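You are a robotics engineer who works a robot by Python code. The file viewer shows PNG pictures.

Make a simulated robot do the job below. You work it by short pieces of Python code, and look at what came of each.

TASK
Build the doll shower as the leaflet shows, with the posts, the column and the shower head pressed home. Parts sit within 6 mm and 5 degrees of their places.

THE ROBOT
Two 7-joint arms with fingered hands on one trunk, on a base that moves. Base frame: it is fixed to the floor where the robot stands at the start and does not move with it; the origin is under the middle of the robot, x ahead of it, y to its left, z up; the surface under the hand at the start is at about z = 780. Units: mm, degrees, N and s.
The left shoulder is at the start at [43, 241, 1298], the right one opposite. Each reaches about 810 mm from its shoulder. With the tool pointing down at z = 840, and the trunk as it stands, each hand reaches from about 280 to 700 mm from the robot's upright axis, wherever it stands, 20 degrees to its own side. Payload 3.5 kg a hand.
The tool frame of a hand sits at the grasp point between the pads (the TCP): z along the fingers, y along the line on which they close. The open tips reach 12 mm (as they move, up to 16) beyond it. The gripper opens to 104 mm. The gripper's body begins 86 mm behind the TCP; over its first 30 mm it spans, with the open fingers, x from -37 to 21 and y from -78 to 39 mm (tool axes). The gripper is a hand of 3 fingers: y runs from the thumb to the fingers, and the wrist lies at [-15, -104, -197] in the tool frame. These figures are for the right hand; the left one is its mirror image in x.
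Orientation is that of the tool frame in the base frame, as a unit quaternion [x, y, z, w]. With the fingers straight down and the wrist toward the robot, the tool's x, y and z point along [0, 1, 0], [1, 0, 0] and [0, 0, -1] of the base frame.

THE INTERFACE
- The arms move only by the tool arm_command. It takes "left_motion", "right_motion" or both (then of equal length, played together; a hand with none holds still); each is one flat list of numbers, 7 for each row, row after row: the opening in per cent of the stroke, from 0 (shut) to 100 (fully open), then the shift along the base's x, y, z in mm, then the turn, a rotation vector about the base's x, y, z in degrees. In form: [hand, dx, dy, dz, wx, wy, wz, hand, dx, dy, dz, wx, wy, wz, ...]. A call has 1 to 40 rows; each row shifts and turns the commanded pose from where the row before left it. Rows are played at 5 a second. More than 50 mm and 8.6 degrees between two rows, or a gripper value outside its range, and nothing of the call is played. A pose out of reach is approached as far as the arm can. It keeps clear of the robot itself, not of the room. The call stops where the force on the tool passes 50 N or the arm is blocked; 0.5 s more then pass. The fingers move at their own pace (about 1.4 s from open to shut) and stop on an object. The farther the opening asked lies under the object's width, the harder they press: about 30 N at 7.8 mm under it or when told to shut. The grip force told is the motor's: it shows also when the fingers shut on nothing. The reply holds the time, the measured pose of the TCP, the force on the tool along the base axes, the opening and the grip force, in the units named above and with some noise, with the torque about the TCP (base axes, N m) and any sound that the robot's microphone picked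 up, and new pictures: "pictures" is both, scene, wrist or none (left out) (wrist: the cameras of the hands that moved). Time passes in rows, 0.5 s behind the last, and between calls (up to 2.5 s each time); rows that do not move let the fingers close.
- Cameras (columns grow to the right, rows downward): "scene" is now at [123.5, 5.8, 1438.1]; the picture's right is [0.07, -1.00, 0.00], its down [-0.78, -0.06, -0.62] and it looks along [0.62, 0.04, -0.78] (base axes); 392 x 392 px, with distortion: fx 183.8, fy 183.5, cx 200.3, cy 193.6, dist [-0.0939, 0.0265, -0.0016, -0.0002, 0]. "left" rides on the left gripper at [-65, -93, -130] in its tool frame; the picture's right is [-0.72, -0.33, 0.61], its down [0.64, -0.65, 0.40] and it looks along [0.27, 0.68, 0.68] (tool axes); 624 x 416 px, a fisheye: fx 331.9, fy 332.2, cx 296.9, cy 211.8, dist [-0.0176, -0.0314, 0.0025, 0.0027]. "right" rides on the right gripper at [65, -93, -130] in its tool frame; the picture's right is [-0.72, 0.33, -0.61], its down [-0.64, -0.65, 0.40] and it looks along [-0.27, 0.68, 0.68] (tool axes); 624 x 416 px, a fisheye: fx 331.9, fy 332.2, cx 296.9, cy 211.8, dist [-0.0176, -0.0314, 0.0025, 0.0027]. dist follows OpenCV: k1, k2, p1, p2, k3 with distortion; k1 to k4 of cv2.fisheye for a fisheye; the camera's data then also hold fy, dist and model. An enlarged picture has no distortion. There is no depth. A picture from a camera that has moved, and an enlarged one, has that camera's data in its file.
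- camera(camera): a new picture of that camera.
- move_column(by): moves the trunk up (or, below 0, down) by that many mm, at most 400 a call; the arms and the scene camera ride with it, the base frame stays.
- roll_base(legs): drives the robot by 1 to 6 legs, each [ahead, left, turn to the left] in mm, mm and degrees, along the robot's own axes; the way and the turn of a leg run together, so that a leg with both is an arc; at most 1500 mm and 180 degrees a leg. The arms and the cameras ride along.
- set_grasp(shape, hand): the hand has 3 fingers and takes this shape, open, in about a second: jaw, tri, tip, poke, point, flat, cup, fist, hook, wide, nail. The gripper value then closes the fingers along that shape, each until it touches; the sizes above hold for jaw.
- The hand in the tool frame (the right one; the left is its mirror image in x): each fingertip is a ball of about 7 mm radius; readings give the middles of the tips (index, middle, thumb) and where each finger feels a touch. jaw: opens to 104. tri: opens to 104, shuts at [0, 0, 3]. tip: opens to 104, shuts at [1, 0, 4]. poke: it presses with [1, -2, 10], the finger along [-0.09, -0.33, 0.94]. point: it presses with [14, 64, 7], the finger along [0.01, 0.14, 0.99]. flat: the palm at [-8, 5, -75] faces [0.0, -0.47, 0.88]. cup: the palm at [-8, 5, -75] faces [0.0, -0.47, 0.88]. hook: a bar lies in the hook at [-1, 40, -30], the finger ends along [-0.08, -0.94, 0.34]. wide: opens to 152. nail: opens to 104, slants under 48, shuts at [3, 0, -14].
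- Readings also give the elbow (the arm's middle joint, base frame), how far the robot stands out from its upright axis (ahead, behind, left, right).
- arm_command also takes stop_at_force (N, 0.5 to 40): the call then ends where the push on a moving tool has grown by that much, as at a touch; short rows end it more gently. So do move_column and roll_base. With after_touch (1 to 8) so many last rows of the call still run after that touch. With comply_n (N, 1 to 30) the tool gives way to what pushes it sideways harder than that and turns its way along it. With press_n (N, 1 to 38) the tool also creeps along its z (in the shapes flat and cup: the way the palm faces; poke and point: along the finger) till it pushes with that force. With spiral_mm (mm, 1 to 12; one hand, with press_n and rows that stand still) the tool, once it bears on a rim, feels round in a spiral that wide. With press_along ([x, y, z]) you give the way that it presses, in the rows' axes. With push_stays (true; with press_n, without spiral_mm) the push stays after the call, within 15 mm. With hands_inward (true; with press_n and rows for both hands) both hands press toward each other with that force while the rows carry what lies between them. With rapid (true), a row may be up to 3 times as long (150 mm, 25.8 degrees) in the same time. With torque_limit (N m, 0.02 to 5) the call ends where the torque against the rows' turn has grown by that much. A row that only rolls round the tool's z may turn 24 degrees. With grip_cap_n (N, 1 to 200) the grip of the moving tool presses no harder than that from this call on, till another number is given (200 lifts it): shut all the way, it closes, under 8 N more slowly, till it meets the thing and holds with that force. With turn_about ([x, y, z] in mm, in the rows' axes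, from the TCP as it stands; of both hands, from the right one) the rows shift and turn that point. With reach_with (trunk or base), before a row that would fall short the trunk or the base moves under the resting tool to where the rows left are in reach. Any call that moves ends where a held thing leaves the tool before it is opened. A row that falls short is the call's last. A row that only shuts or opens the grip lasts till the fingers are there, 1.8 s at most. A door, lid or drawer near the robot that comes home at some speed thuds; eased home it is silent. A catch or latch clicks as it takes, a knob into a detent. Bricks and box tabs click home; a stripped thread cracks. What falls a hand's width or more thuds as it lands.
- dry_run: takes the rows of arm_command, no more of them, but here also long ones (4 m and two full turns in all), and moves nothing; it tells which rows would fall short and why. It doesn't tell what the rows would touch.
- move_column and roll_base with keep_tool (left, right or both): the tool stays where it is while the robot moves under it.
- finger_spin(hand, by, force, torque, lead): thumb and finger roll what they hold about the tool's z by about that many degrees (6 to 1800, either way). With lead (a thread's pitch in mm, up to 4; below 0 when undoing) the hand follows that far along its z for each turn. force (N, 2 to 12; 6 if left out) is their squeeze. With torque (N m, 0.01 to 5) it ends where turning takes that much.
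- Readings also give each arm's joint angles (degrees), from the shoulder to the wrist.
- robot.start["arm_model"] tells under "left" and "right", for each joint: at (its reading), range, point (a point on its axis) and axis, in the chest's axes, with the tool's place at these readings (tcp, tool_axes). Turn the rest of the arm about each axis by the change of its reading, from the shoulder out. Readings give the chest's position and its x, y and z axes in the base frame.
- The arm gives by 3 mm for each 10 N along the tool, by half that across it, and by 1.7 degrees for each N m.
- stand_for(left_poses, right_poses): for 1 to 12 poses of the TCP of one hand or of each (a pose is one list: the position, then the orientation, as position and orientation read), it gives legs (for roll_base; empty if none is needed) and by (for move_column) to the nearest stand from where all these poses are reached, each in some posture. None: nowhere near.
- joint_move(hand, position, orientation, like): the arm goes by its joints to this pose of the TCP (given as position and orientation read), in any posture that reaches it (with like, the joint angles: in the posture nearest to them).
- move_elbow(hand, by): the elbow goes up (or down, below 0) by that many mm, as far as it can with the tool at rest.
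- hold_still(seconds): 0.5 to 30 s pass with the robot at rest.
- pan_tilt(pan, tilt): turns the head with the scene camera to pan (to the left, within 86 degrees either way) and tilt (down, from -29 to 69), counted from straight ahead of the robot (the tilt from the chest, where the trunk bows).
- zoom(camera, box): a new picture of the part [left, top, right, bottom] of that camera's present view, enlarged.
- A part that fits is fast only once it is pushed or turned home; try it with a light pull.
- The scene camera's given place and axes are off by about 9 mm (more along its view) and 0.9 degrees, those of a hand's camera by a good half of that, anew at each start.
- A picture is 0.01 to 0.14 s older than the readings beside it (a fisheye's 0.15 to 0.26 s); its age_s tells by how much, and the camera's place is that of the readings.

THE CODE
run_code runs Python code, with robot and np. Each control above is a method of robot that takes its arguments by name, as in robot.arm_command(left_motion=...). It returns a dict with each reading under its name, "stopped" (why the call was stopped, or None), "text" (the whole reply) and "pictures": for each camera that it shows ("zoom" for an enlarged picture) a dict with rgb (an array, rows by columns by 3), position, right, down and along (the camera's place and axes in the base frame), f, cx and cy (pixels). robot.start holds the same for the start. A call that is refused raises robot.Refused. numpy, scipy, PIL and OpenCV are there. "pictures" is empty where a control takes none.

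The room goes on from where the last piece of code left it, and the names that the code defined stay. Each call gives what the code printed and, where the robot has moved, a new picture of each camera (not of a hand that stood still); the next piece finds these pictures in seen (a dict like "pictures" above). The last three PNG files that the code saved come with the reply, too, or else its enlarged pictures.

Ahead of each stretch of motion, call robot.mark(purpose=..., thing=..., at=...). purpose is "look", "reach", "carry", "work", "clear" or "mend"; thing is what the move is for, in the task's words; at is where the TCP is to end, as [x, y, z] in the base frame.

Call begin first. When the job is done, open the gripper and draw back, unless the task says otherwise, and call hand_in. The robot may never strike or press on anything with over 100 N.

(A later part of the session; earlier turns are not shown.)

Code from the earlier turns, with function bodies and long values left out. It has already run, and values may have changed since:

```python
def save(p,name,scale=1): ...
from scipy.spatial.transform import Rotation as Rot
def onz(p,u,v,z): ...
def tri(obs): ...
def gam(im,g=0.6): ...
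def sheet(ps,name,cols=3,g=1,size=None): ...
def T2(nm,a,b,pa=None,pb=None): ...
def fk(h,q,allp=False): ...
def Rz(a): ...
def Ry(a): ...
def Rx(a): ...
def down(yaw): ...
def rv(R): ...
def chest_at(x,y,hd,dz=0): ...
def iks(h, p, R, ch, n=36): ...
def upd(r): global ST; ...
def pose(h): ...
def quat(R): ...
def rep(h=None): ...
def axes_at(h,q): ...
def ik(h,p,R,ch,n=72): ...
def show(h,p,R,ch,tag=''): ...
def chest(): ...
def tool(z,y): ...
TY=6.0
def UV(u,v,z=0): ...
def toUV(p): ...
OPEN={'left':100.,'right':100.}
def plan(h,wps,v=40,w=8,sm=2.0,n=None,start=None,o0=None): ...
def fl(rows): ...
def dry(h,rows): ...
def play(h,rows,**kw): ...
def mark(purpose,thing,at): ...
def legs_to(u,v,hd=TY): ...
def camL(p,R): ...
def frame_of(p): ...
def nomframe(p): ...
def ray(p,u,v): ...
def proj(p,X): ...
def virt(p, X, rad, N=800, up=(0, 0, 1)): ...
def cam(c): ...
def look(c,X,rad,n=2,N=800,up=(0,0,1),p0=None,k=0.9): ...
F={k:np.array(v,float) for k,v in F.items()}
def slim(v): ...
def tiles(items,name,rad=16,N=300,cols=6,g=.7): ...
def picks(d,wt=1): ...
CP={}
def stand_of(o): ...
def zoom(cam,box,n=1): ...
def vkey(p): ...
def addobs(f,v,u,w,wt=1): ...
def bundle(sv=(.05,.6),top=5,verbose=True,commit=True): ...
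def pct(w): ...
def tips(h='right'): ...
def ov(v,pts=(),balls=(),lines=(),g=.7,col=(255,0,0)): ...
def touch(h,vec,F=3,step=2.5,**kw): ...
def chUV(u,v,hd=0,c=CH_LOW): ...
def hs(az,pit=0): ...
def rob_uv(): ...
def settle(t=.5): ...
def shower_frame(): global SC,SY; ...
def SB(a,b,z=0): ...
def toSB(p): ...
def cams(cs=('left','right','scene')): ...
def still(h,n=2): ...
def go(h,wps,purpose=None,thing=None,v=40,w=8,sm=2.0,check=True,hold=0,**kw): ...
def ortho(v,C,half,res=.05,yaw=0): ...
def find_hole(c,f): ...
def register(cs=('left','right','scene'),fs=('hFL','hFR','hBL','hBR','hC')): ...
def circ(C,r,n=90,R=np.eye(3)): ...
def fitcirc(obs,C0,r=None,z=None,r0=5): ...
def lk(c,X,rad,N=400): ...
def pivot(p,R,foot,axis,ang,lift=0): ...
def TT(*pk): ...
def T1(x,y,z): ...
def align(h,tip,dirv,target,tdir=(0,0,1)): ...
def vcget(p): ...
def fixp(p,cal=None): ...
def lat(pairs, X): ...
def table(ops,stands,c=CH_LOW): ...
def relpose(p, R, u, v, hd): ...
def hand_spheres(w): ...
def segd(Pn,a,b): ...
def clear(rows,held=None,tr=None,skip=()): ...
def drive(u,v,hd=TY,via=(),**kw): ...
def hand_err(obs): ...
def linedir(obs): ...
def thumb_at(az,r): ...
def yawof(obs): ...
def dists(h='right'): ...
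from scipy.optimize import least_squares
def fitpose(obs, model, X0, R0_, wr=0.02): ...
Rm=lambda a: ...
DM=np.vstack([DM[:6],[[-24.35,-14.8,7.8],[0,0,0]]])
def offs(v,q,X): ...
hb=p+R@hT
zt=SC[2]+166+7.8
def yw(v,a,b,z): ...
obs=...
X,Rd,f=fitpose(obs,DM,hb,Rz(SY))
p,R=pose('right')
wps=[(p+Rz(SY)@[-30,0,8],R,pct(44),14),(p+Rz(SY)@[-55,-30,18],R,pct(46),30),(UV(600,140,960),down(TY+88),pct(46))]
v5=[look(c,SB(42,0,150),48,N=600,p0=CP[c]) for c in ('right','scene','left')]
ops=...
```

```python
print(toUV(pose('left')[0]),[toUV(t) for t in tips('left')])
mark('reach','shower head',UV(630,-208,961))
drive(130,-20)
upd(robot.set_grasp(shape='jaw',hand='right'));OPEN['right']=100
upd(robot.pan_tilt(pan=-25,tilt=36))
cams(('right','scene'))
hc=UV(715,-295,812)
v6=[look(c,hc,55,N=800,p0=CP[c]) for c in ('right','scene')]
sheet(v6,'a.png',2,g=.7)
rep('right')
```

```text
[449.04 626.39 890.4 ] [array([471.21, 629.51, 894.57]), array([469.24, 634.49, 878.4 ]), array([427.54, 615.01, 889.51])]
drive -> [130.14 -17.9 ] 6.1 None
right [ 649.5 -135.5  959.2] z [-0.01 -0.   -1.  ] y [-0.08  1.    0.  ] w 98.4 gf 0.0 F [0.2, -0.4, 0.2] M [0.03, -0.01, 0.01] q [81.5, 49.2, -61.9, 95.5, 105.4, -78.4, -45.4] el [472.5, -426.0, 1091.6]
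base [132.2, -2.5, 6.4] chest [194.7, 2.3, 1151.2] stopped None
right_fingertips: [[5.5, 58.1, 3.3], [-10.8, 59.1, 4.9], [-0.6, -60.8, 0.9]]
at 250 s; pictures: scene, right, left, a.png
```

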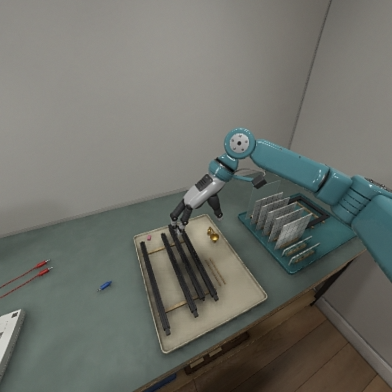

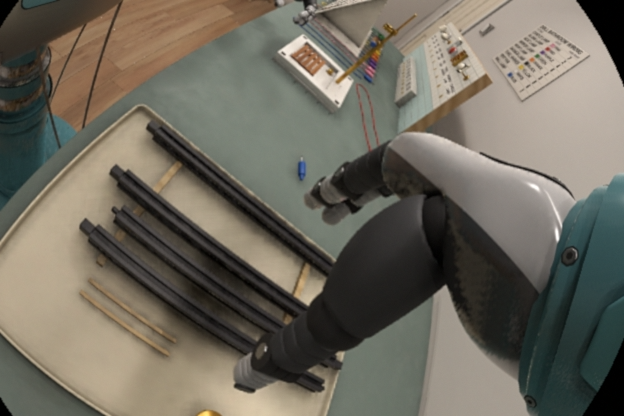

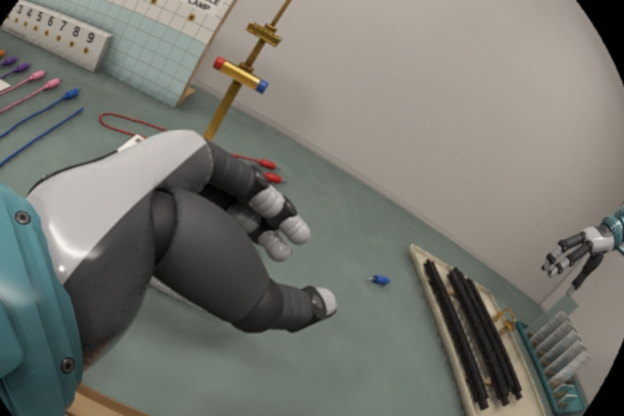

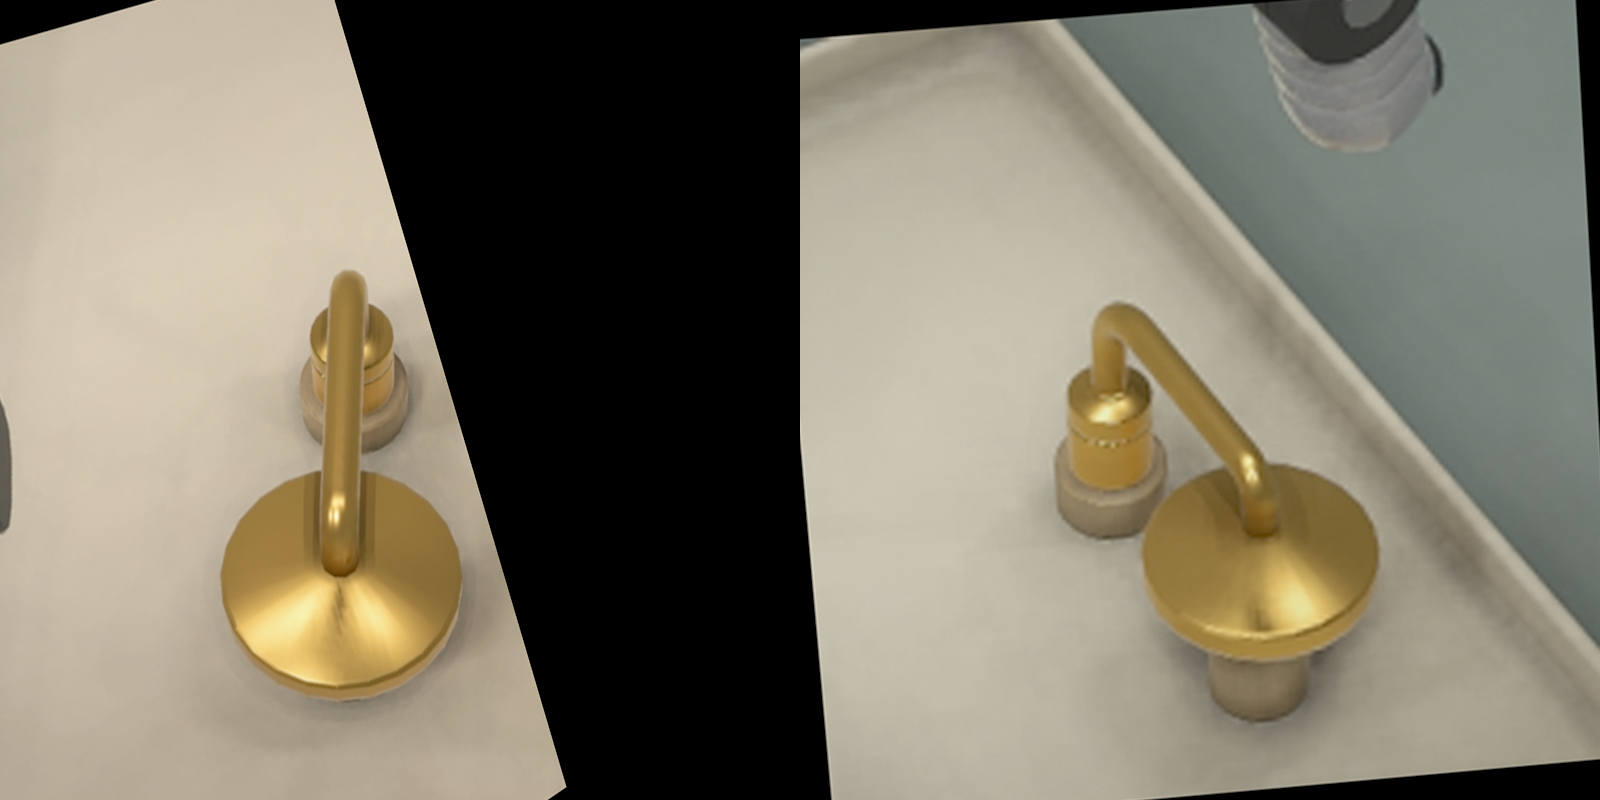

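```python
cams(('left',))
vl=look('left',hc,55,N=800,p0=CP['left'])
for nm,(a,b) in {'ctop':((351,333),(310,396)),'cbot':((354,387),(311,462)),'rose':((341,579),(461,549)),'pipeC':((348,287),(318,318)),'pipeR':((339,512),(452,470)),'rosetop':((340,560),(460,521))}.items():
    X,e=tri([(v6[0],*a),(v6[1],*b)]);F['H'+nm]=X;print(nm,toUV(X),np.round(e,1))
d=F['Hctop']-F['Hrose'];print(np.linalg.norm(d[:2]),np.degrees(np.arctan2(d[1],d[0])))
D=(F['Hctop']-v6[1]['position'])@v6[1]['along'];print('dia',84*D/v6[1]['f'],'rose',236*((F['Hrose']-v6[1]['position'])@v6[1]['along'])/v6[1]['f'])
sheet([ov(vl,pts=[F[k] for k in F if k.startswith('H')])],'a.png',1)
```

```text
ctop [ 728.74 -288.01  804.66] [0.8 0.8]
cbot [ 728.   -288.02  790.97] [0.2 0.2]
rose [ 687.8  -288.02  811.83] [0.2 0.2]
pipeC [ 725.63 -287.95  823.05] [0.5 0.5]
pipeR [ 690.99 -288.1   824.92] [0.6 0.6]
rosetop [ 688.12 -288.    817.22] [0.2 0.2]
40.94020682490756 6.018700502795982
dia 11.895810504388285 rose 32.018416156475226
at 250 s; pictures: a.png
```

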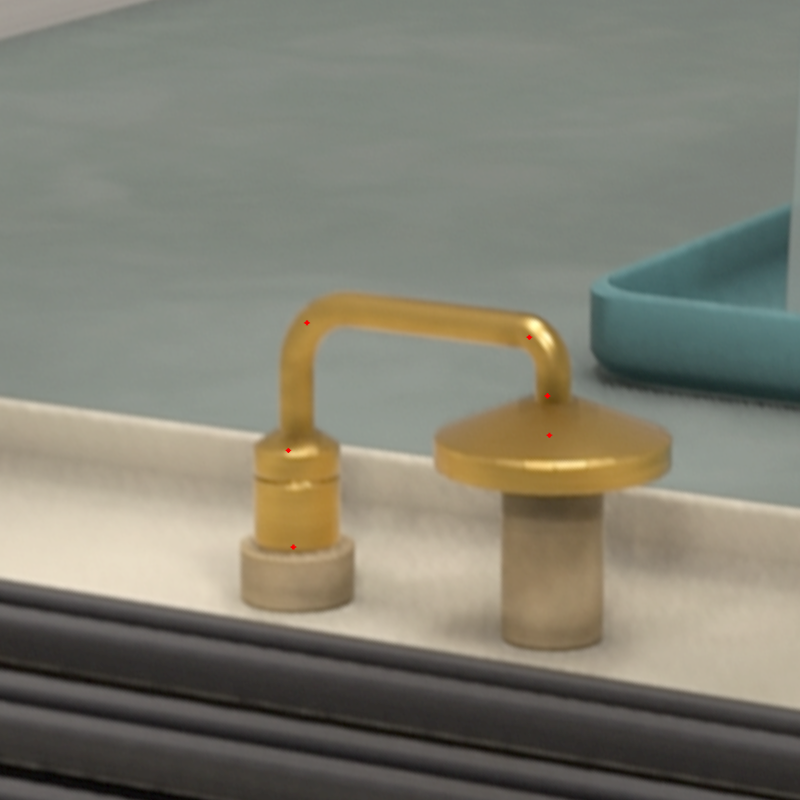

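```python
print([toUV(onz(v6[1],*q,800)) for q in [(350,125),(700,530)]],[toUV(onz(v6[1],*q,783)) for q in [(400,270),(700,610)]])
HC=np.r_[(F['Hctop'][:2]+F['Hcbot'][:2])/2,798.3]
Rh=down(TY+90);Gh=HC-Rh@[-2.5,0.6,3.5]
go('right',[(Gh+[-8,4,75],Rh,pct(45),35),(Gh+[0,0,40],Rh,pct(27),18),(Gh+[0,0,22],Rh,pct(27),10)],'reach','shower head',hold=3)
rep('right')
cams(('right','scene','left'))
v7=[look(c,HC+[-8,0,12],42,N=600,p0=CP[c]) for c in ('right','scene','left')]
sheet([ov(v,pts=[F['Hctop'],F['Hcbot'],F['Hrose']],balls=[(t,7) for t in tips()]) for v in v7],'a.png',3)
```

```text
[array([ 775.8 , -323.03,  800.  ]), array([ 682.27, -323.51,  800.  ])] [array([ 760.42, -322.43,  783.  ]), array([ 681.88, -324.16,  783.  ])]
right [ 753.1 -211.6  824.2] z [ 0.01  0.   -1.  ] y [-0.11  0.99 -0.  ] w 27.9 gf 0.1 F [-0.1, -0.1, 0.5] M [0.01, 0.01, 0.0] q [76.0, 34.0, -61.6, 45.7, 103.1, -81.9, -86.3] el [504.1, -352.0, 1054.0]
base [132.2, -2.5, 6.4] chest [194.7, 2.3, 1151.3] stopped None
left_mean force: [0.12, -0.04, -0.12]
right_mean force: [0.3, 0.01, -0.1]
right_fingertips: [[6.0, 19.3, 3.7], [-11.4, 21.1, 4.0], [-0.1, -20.7, 3.1]]
right joints allow a turn about the tool's z of: [210.0, -10.0]
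at 252 s; pictures: scene, right, a.png
```

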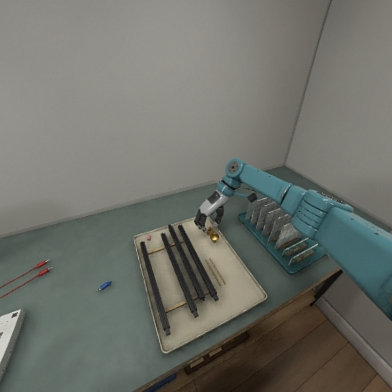

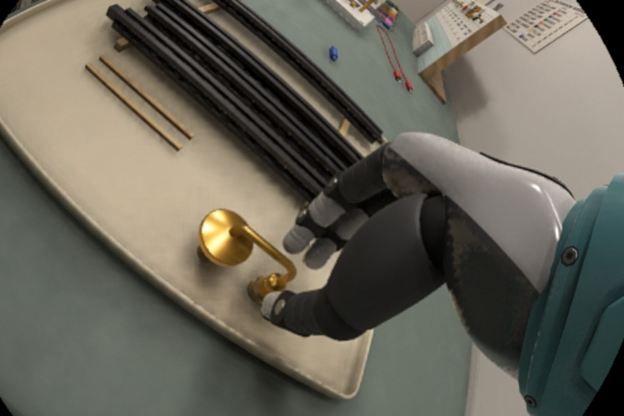

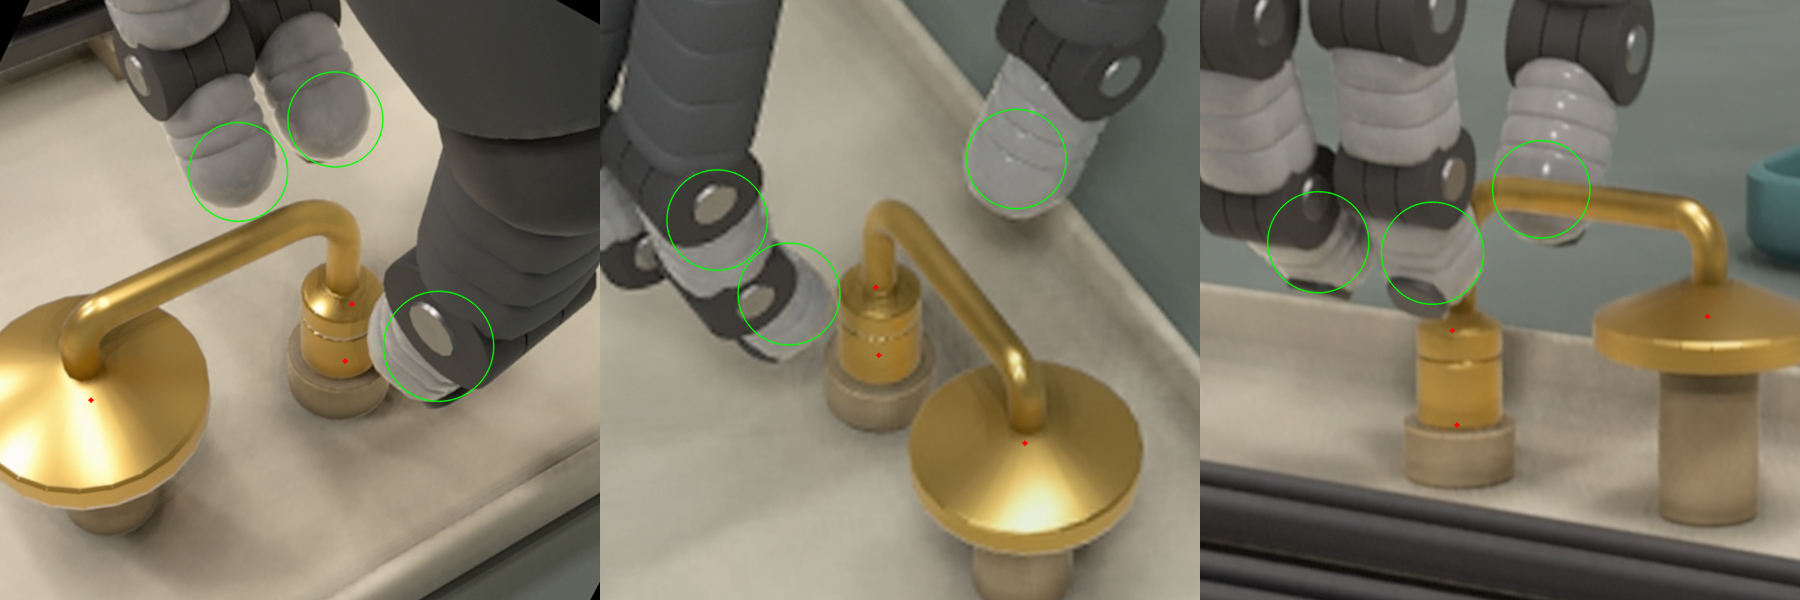

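```python
o=[]
for nm,(a,b) in {'ctop':((341,299),(280,287)),'cbot':((339,354),(279,357)),'rose':((86,393),(426,451))}.items():
    X,e=tri([(v7[0],*a),(v7[1],*b)]);o.append(X);print(nm,toUV(X),np.round(e,1))
HC=np.r_[(o[0][:2]+o[1][:2])/2,(o[0][2]+o[1][2])/2+0.6];Gh=HC-Rh@[-2.3,0.6,3.5];print(toUV(HC))
p,R=pose('right');d=Gh-p
mark('reach','shower head',Gh)
rows=[[pct(26),d[0]/2,d[1]/2,d[2]/6,0,0,0]]*2+[[pct(24),0,0,d[2]/6,0,0,0]]*4
r=play('right',rows,stop_at_force=3)
if not r['stopped']:
    play('right',[[0,0,0,0,0,0,0]]*2,grip_cap_n=7)
rep('right')
cams(('right','scene','left'))
v7=[look(c,HC+[-8,0,8],38,N=600,p0=CP[c]) for c in ('right','scene','left')]
sheet([ov(v,pts=o) for v in v7],'a.png',3)
```

```text
ctop [ 727.02 -287.73  806.48] [0.1 0.1]
cbot [ 727.14 -287.38  792.05] [0.3 0.3]
rose [ 687.12 -287.27  811.9 ] [0.7 0.7]
[ 727.08 -287.56  799.87]
right [ 748.6 -209.2  802.2] z [ 0.01  0.   -1.  ] y [-0.11  0.99 -0.  ] w 5.0 gf 4.6 F [-1.0, 0.9, 2.2] M [0.04, -0.01, 0.01] q [74.1, 32.8, -61.3, 43.6, 102.6, -80.5, -88.5] el [501.5, -349.5, 1045.1]
base [132.2, -2.5, 6.4] chest [194.6, 2.3, 1151.3] stopped None
left_mean force: [0.15, -0.1, -0.17]
right_mean force: [-0.14, 0.29, -0.02]
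right_fingertips: [[6.5, 4.4, 2.4], [-10.3, 8.3, 4.5], [1.1, -11.1, 2.3]]
right_touch: [[1.1, 3.5, 2.1], [-7.9, 4.6, 7.6], [-1.8, -7.1, 1.6]]
right joints allow a turn about the tool's z of: [210.0, -10.0]
at 256 s; pictures: scene, right, a.png
```

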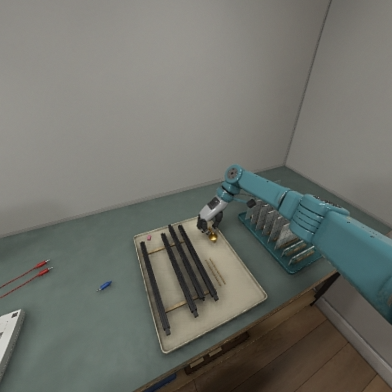

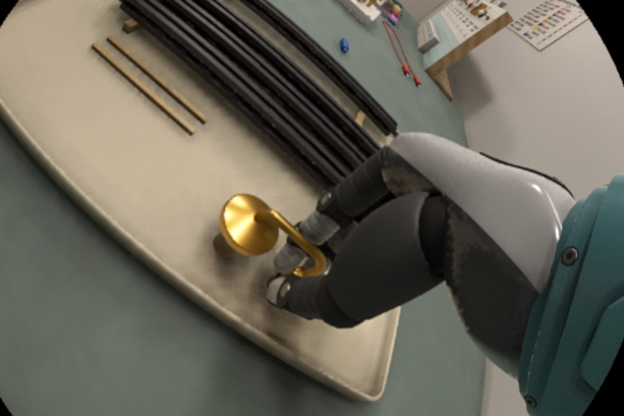

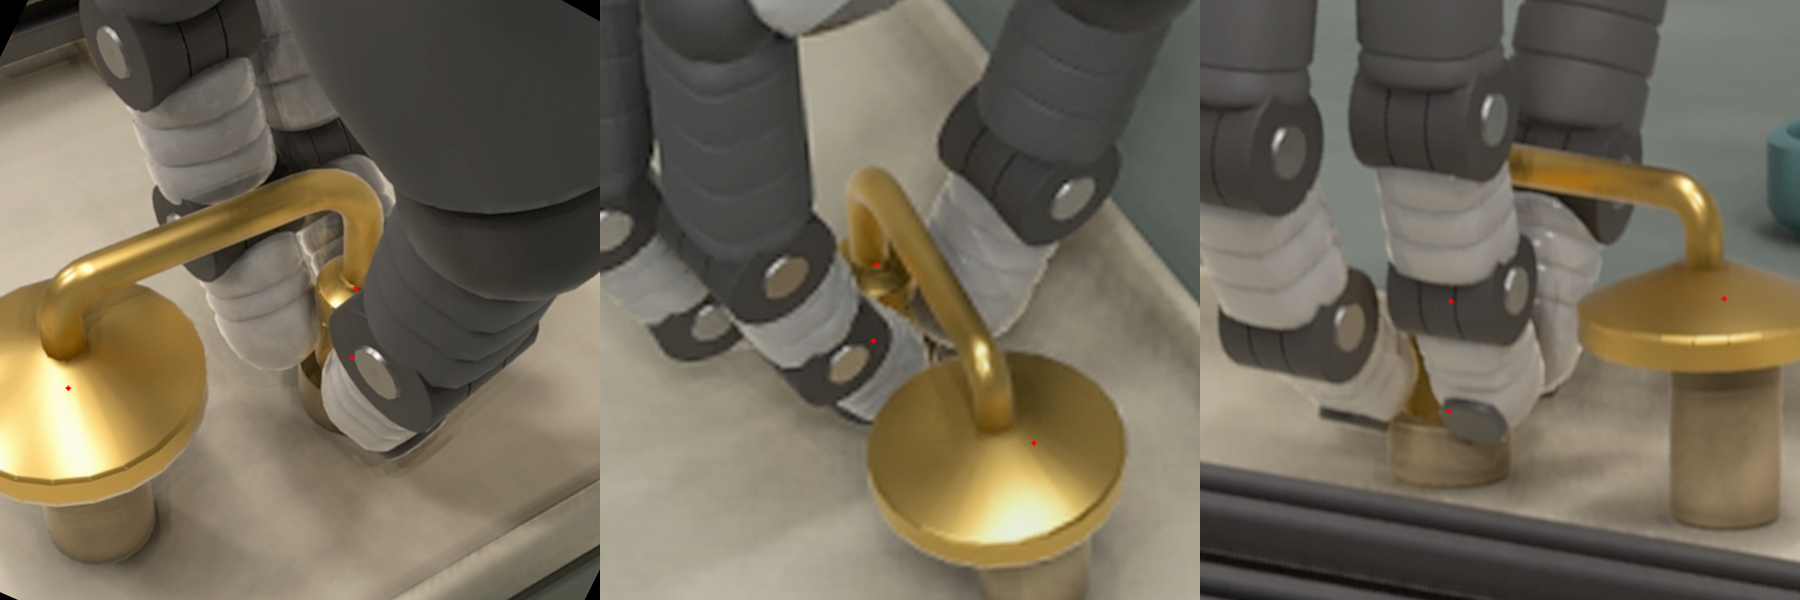

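```python
p,R=pose('right');mark('carry','shower head',p+[0,0,35])
play('right',[[0,0,0,4,0,0,0],[0,0,0,9,0,0,0],[0,0,0,12,0,0,0],[0,0,0,10,0,0,0]]+[[0]*7]*3)
rep('right')
cams(('right','scene','left'))
v8=[look(c,HC+[-15,0,42],42,N=600,p0=CP[c]) for c in ('right','scene','left')]
sheet([ov(v,pts=[x+[0,0,35] for x in o]) for v in v8],'a.png',3)
```

```text
right [ 750.3 -210.8  836.9] z [ 0.01  0.   -1.  ] y [-0.1   0.99 -0.  ] w 3.3 gf 5.5 F [-0.3, -0.3, -0.3] M [0.01, 0.01, -0.01] q [77.2, 35.8, -63.5, 48.9, 104.9, -81.7, -84.1] el [501.7, -361.0, 1057.7]
base [132.2, -2.5, 6.4] chest [194.7, 1.6, 1152.1] stopped None
left_mean force: [0.21, -0.23, 0.13]
right_mean force: [-0.02, -0.2, -0.06]
right_fingertips: [[6.5, 4.4, 2.4], [-10.8, 6.8, 3.8], [1.1, -11.1, 2.3]]
right_touch: [[1.2, 3.0, 2.1], [-7.5, 3.1, 3.1], [-2.0, -6.1, 3.8]]
right joints allow a turn about the tool's z of: [220.0, -20.0]
at 257 s; pictures: scene, right, a.png
```

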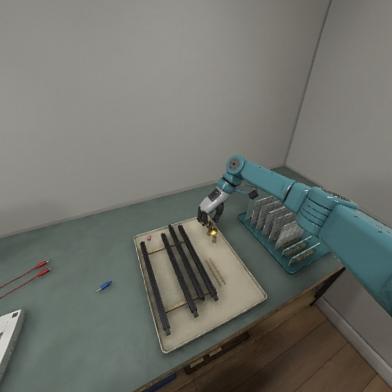

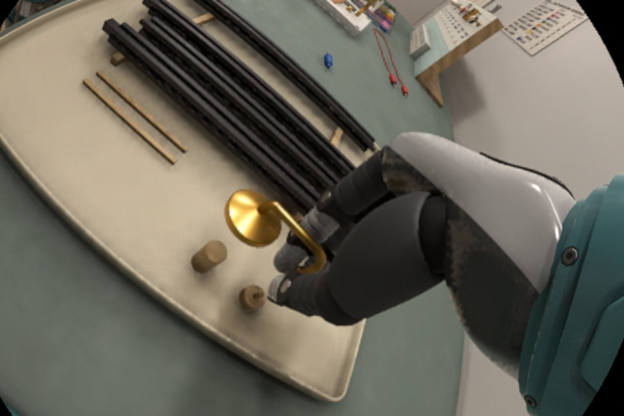

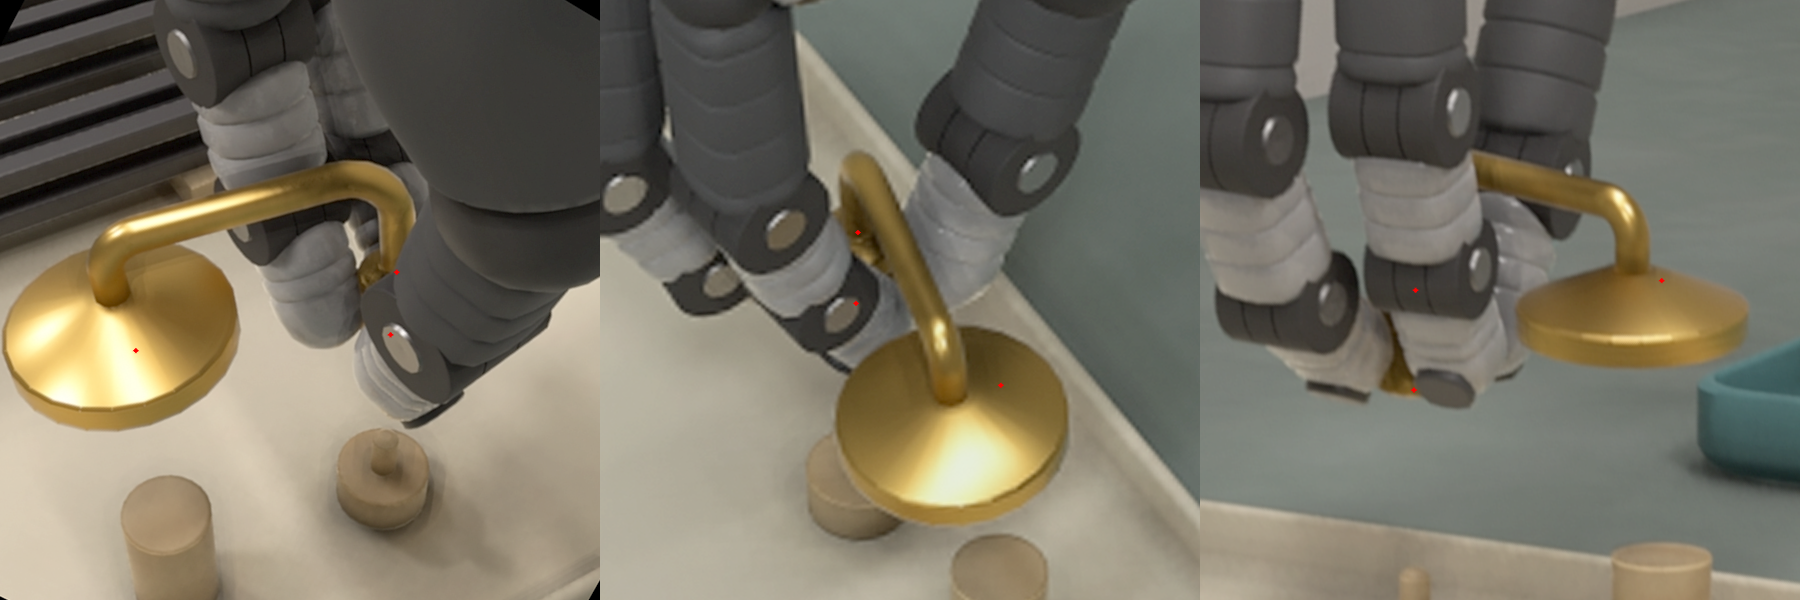

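```python
HM=np.array([[0,0,0],[-40,0,20.3],[-40,0,25.8],[-37.2,0,33.4],[-2.6,0,32],[0,0,14]])
obs=[(v8[0],*q,i) for q,i in [((122,326),1),((111,290),2),((112,237),3),((385,183),4)]]+[(v8[1],*q,i) for q,i in [((352,416),1),((350,390),2),((341,335),3),((257,170),4)]]+[(v8[2],*q,i) for q,i in [((432,313),1),((432,266),2),((425,203),3)]]
p,R=pose('right')
X,Rd,f=fitpose(obs,HM,o[1]+[0,0,35],Rz(SY));print(R.T@(X-p),Rot.from_matrix(Rz(-TY)@Rd).as_euler('xyz',degrees=True),np.round(f))
go('right',[(p+[-5,10,40],R,0,25),(UV(690,-130,1010),R,0,45)],'carry','shower head')
mark('carry','shower head',UV(660,218,1010))
drive(100,330)
upd(robot.pan_tilt(pan=5,tilt=22))
rep('right')
cams()
p,R=pose('right')
v8=[look(c,p+Rz(TY)@[-15,0,5],42,N=600,p0=CP[c]) for c in ('right','scene','left')]
sheet([ov(v) for v in v8],'a.png',3)
```

```text
[-3.3  -1.15 10.11] [ -4.38  -3.22 -11.07] [ -5.  -4.  -1.   3.   8.   8. -10.   2.  -0.  -2.  -0.  -1.  -1.   3.   1.  -5.   1.  -9.   1.  -0.  -8.   5.  -0.  -0.  -0.]
drive -> [102.17 327.31] 5.5 None
right [ 634.3  278.2 1012. ] z [ 0.  0. -1.] y [-0.09  1.    0.  ] w 3.1 gf 6.4 F [0.8, -0.2, 0.1] M [-0.01, 0.01, 0.0] q [91.3, 30.4, -62.6, 75.7, 103.2, -84.1, -45.4] el [456.9, 1.1, 1121.0]
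base [67.4, 336.3, 5.5] chest [130.3, 342.5, 1152.7] stopped None
right_fingertips: [[6.5, 4.4, 2.4], [-11.1, 6.2, 4.4], [-0.4, -11.0, 3.6]]
right_touch: [[0.1, 3.1, 1.9], [-9.3, 4.1, 4.6], [-2.7, -6.4, 3.2]]
at 264 s; pictures: scene, right, left, a.png
```

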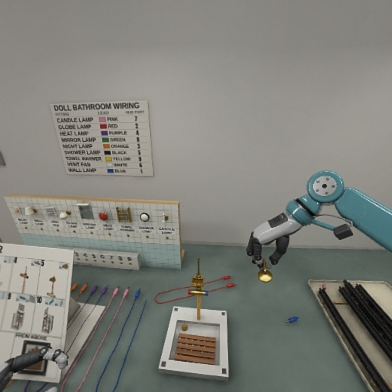

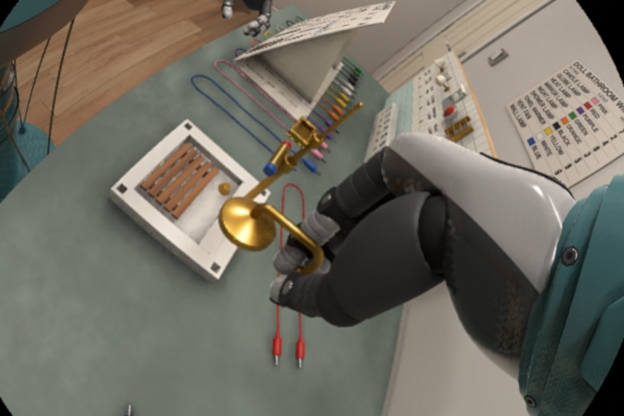

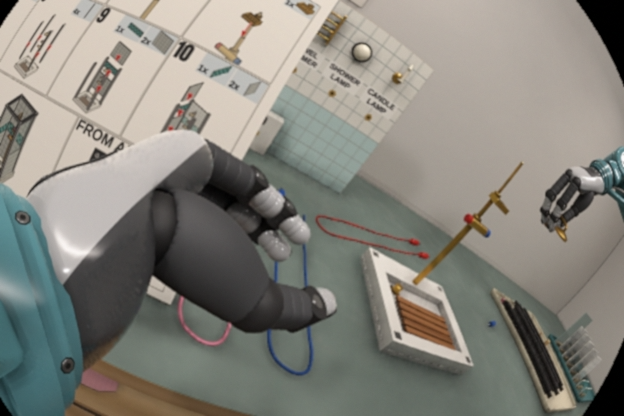

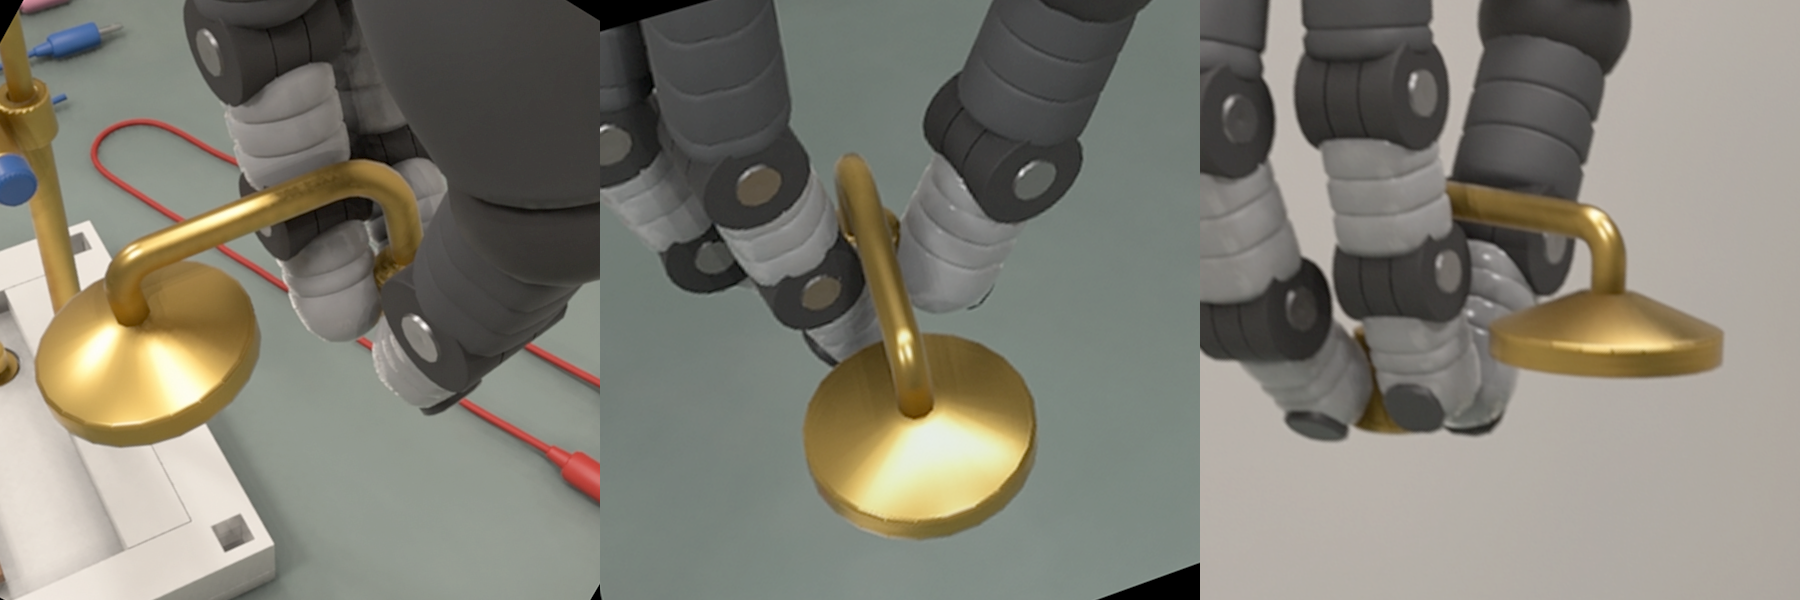

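```python
obs=[(v8[0],*q,i) for q,i in [((148,344),1),((133,311),2),((126,263),3),((383,181),4)]]+[(v8[1],*q,i) for q,i in [((320,427),1),((316,404),2),((305,345),3),((251,170),4)]]+[(v8[2],*q,i) for q,i in [((407,331),1),((409,292),2),((402,220),3),((185,422),0)]]
p,R=pose('right')
X,Rd,f=fitpose(obs,HM,p+R@[-3.3,-1,12],Rz(SY));print(R.T@(X-p),Rot.from_matrix(Rz(-TY)@Rd).as_euler('xyz',degrees=True),np.round(f))
hT=R.T@(X-p);RdT=R.T@Rd
top=SB(50.8,1.2,232.4)
Rp=Rz(SY)@RdT.T;Ph=top+[0,0,7]-Rp@hT
go('right',[(Ph+Rz(SY)@[5,-60,22],Rp,0,35),(Ph+[0,0,12],Rp,0,25),(Ph,Rp,0,10)],'carry','shower head',hold=2,sm=1.5)
rep('right')
cams()
v9=[look(c,top+Rz(SY)@[-15,0,12],42,N=800,p0=CP[c]) for c in ('right','scene','left')]
p,R=pose('right');mp=[p+R@hT+R@RdT@m for m in HM]
sheet([ov(v,pts=[top]+mp) for v in v9],'a.png',3)
```

```text
[-5.86 -2.01 11.67] [ -5.99 -10.02  -7.8 ] [ -3.   0.   0.   7.  10.   9.  -6.   3.  -4.   0.  -2.  -0.   1.   9.  -2.  -2.  -2. -10.  -1. -11.  -6.   3.   2.  -2.  -0.  -0.  -0.]
right [ 600.4  432.8 1053.8] z [-0.18  0.09 -0.98] y [-0.21  0.97  0.13] w 1.7 gf 7.0 F [0.0, 0.2, -0.6] M [-0.01, 0.01, 0.01] q [97.1, 4.0, -61.4, 50.6, 108.5, -87.1, -45.9] el [472.9, 140.3, 1150.3]
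base [67.4, 336.3, 5.5] chest [128.7, 342.4, 1153.5] stopped None
left_mean force: [-0.25, -0.15, -0.14]
right_mean force: [-0.58, -0.09, -0.41]
right_fingertips: [[5.7, 3.4, 2.8], [-12.5, 6.6, 4.0], [-0.4, -11.0, 3.6]]
right_touch: [[0.5, 2.7, 1.9], [-8.8, 2.9, 4.2], [-3.3, -6.1, 2.6]]
right joints allow a turn about the tool's z of: [160.0, -20.0]
at 266 s; pictures: scene, right
```

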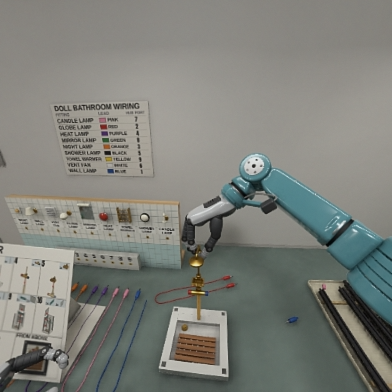

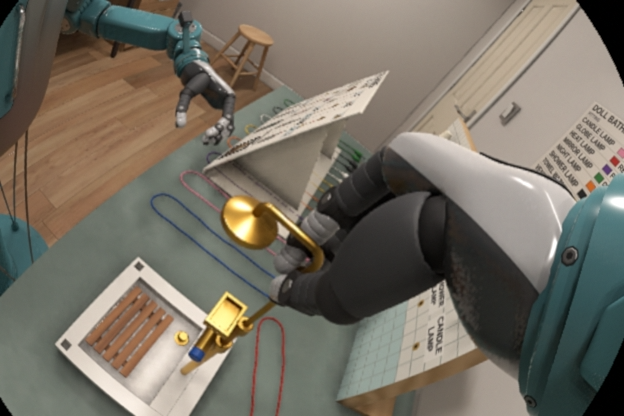

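```python
sheet([ov(v,pts=[top]+mp) for v in v9[:2]],'a.png',2)
sheet([ov(v,pts=[top]+mp) for v in v9[2:]],'b.png',1)
```

```text
at 266 s; pictures: a.png, b.png
```

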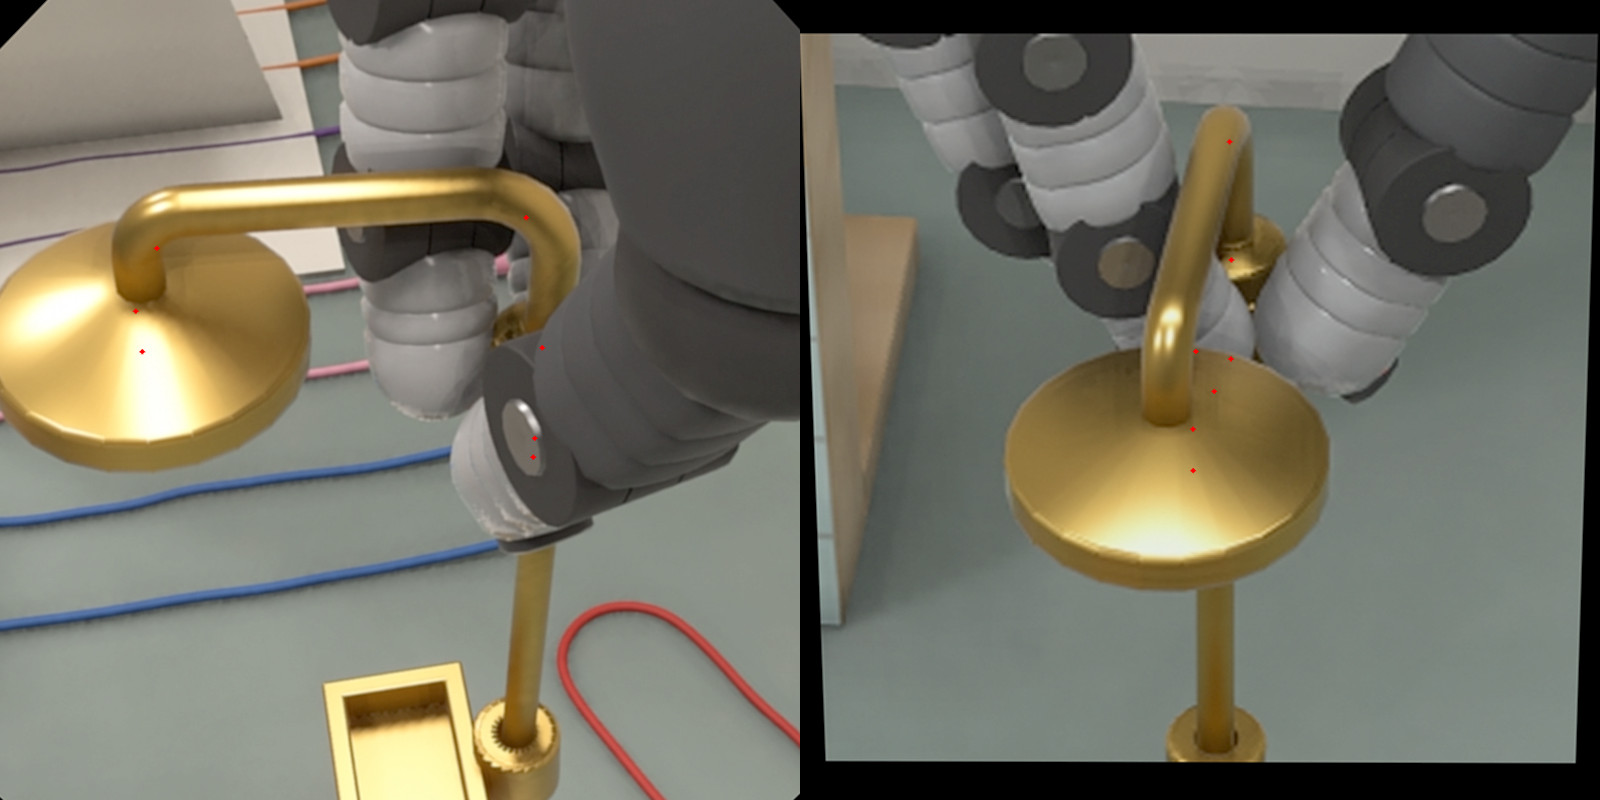

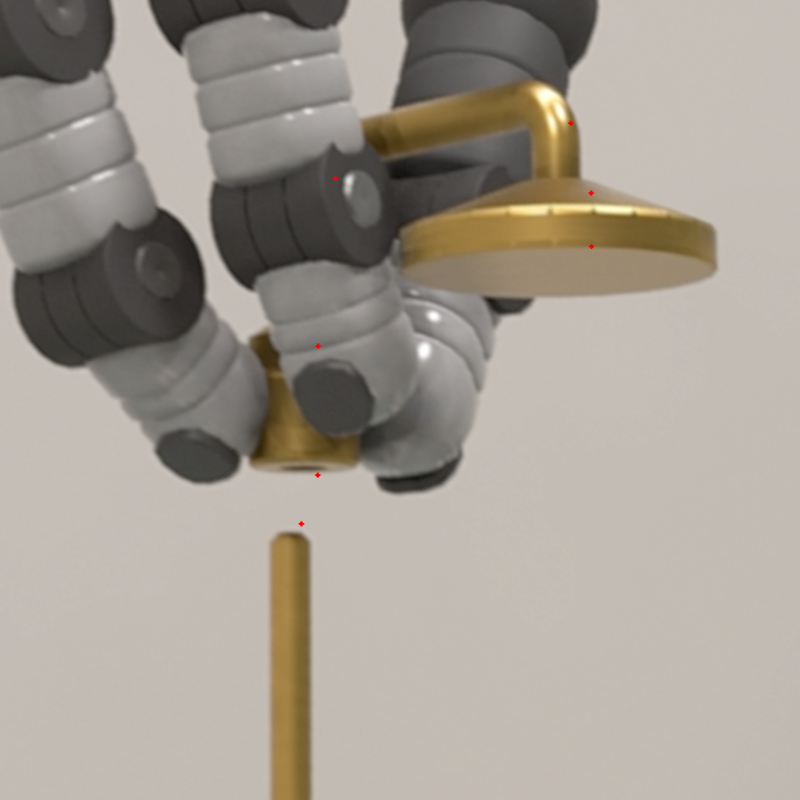

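```python
def fitrel(obs,model,X0,R0_,off,wr=0.02,free_v=True):
    # obs: (view index,u,v,model index,weight); off: per view (view, du, dv or None)
    nv=len(off)
    def res(x):
        R=Rot.from_rotvec(np.radians(x[3:6])).as_matrix()@R0_;o=[]
        for k,u,w,i,wt in obs:
            v,du,dv=off[k];q=proj(v,X0+x[:3]+R@model[i])[0]+[du,x[6+k] if dv is None else dv]
            o+=[wt*(q[0]-u),0 if w is None else wt*(q[1]-w)]
        return np.r_[o,wr*x[3:6],0.05*x[6:]]
    s=least_squares(res,np.zeros(6+nv));return X0+s.x[:3],Rot.from_rotvec(np.radians(s.x[3:6])).as_matrix()@R0_,s.fun,s.x[6:]
HM=np.array([[0,0,0],[-40,0,20.3],[-40,0,25.8],[-37.8,0,34.4],[-2.2,0,34.4],[0,0,14],[0,0,21],[-40,0,16.3]])
off=[(v9[0],11,None),(v9[1],1,None),(v9[2],-11,12)]
obs=[(0,150,333,1,1),(0,141,290,2,1),(0,143,215,3,.4),(0,535,200,4,.4),(0,553,None,6,1),(1,367,456,1,1),(1,367,412,2,1),(1,368,325,3,.4),(1,425,125,4,.4),(1,436,250,5,1),(1,434,None,6,1),(2,304,465,0,1),(2,558,233,1,1),(2,558,270,7,1),(2,557,186,2,1),(2,549,105,3,.4)]
X,Rd,f,dv=fitrel(obs,HM,mp[0],Rz(SY),off);print((X-top)@Rz(SY),Rot.from_matrix(Rz(-SY)@Rd).as_euler('xyz',degrees=True),np.round(f),dv)
def headlines(X,Rd):
    t=np.linspace(0,2*np.pi,40);c=lambda m,r:X+(np.array(m)+np.c_[r*np.cos(t),r*np.sin(t),0*t])@Rd.T
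    return [c(HM[1],16),c(HM[7],16),c(HM[0],6),c(HM[5],6),c(HM[2],2.5),X+np.array([[0,0,14],[0,0,30],[-2.2,0,34.4],[-7,0,36.5],[-33,0,36.5],[-37.8,0,34.4],[-40,0,30],[-40,0,26]])@Rd.T]
def shifted(v,du,dv):
    w=dict(v);w['cx']=v['cx']+du;w['cy']=v['cy']+dv;return w
ims=[ov(shifted(v,du,dv[k] if d is None else d),lines=headlines(X,Rd)+[np.array([top,SB(50.5,.8,166)])]) for k,(v,du,d) in enumerate(off)]
sheet(ims[:2],'a.png',2);sheet(ims[2:],'b.png',1)
```

```text
[-0.63 -1.77  7.49] [ 0.72 -0.19 -4.21] [-1. -1.  1.  1.  5.  2.  3. -1.  5.  0. -3.  0. -3.  2.  0.  3.  3. -6. -3. -1. -0.  0.  2.  2.  2.  1.  2.  3.  3. -5. -1. -2.  0. -0. -0.  1.  0.  0.] [16.75  4.    0.  ]
at 266 s; pictures: a.png, b.png
```

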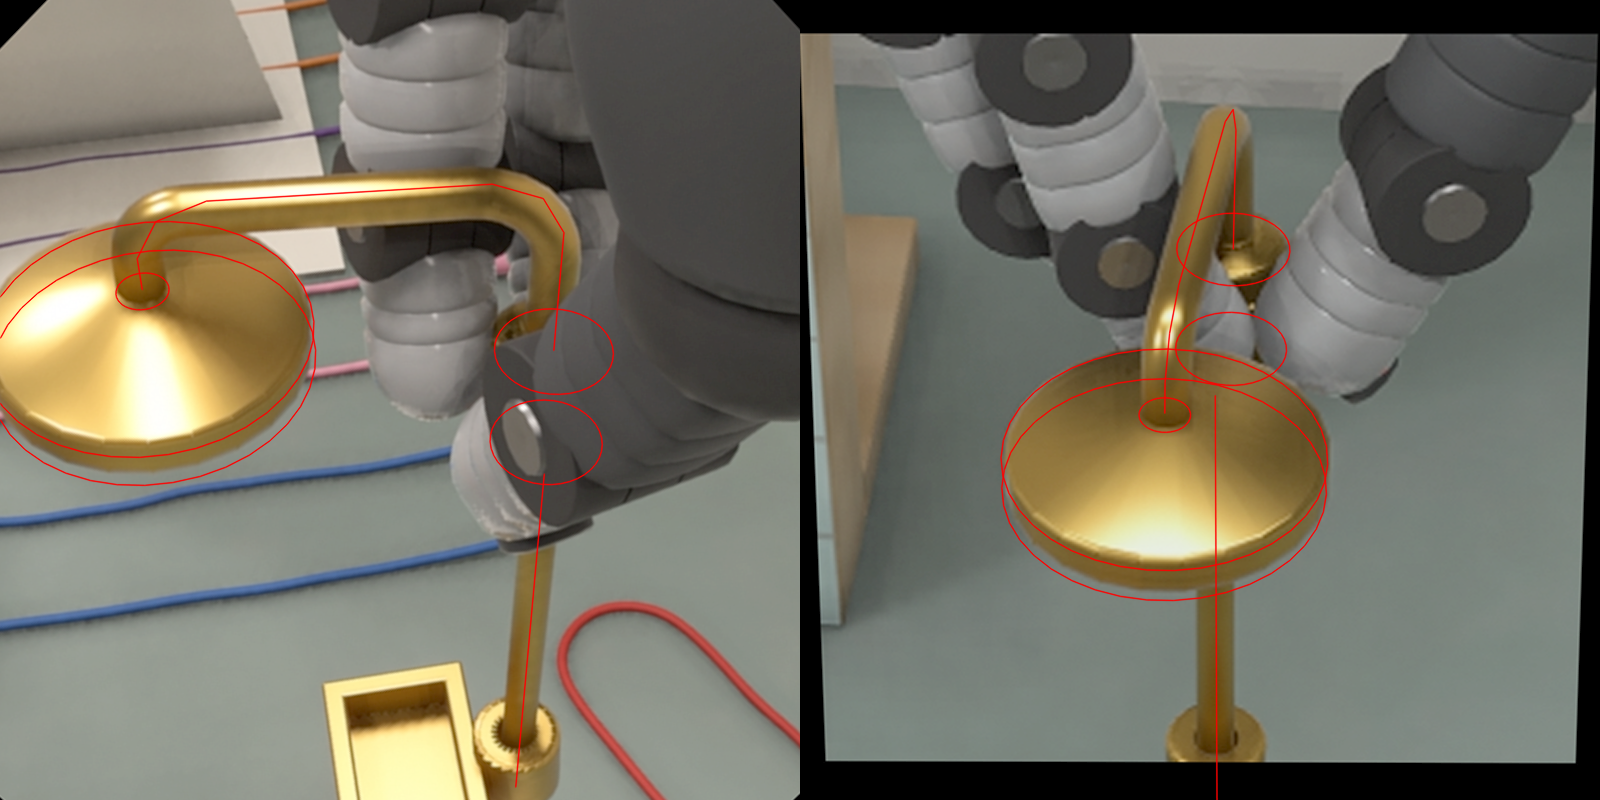

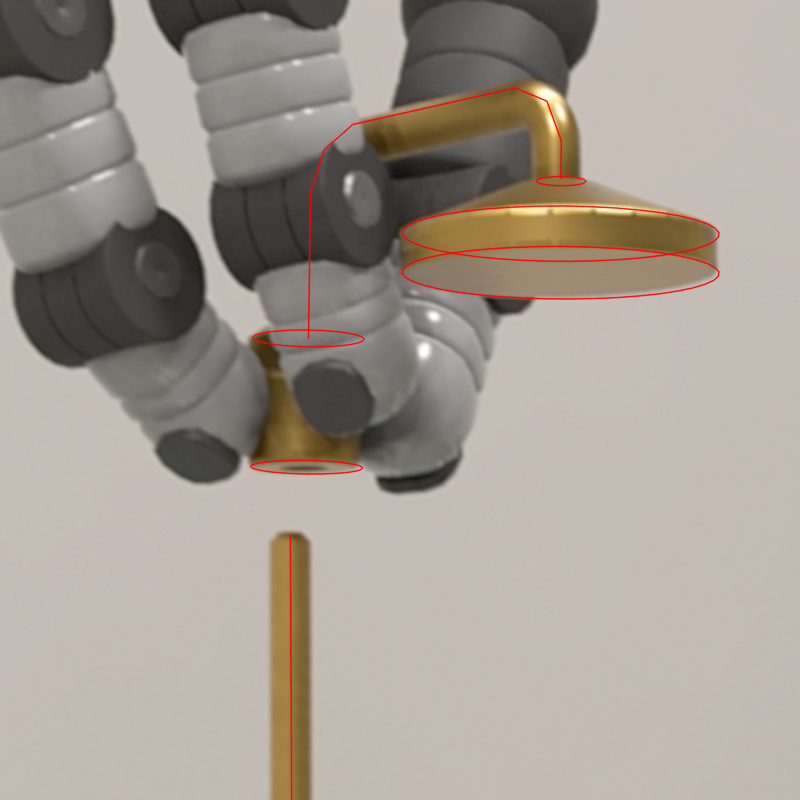

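```python
p,R=pose('right');hT=R.T@(X-p);RdT=R.T@Rd
Rp=Rz(SY)@RdT.T;Ph=top+[0,0,2]-Rp@hT
go('right',[(Ph+[0,0,2],Rp,0,6),(Ph,Rp,0,4)],'carry','shower head',hold=2,sm=1)
rep('right')
cams()
v9=[look(c,top+Rz(SY)@[-15,0,10],40,N=800,p0=CP[c]) for c in ('right','scene','left')]
p,R=pose('right');X,Rd=p+R@hT,R@RdT
ims=[ov(shifted(v,du,dv[k] if d is None else d),lines=headlines(X,Rd)[:4]+[np.array([top,SB(50.5,.8,166)])]) for k,(v,(_,du,d)) in enumerate(zip(v9,off))]
sheet(ims[:2],'a.png',2);sheet(ims[2:],'b.png',1)
```

```text
right [ 600.6  434.4 1048.2] z [-0.19  0.06 -0.98] y [-0.27  0.96  0.11] w 2.6 gf 6.6 F [0.3, 0.2, 0.0] M [0.01, 0.03, 0.0] q [98.0, 0.5, -61.5, 43.7, 109.0, -90.6, -51.7] el [471.7, 156.1, 1152.7]
base [67.4, 336.3, 5.5] chest [128.7, 342.4, 1153.5] stopped None
left_mean force: [-0.2, 0.04, -0.13]
right_mean force: [-0.14, 0.17, -0.66]
right_fingertips: [[5.7, 3.4, 2.8], [-12.5, 6.6, 4.0], [-0.4, -11.0, 3.6]]
right_touch: [[1.7, 1.3, 2.5], [-9.0, 4.0, 4.6], [-3.6, -5.7, 2.4]]
right joints allow a turn about the tool's z of: [160.0, -10.0]
at 267 s; pictures: scene, right, a.png, b.png
```

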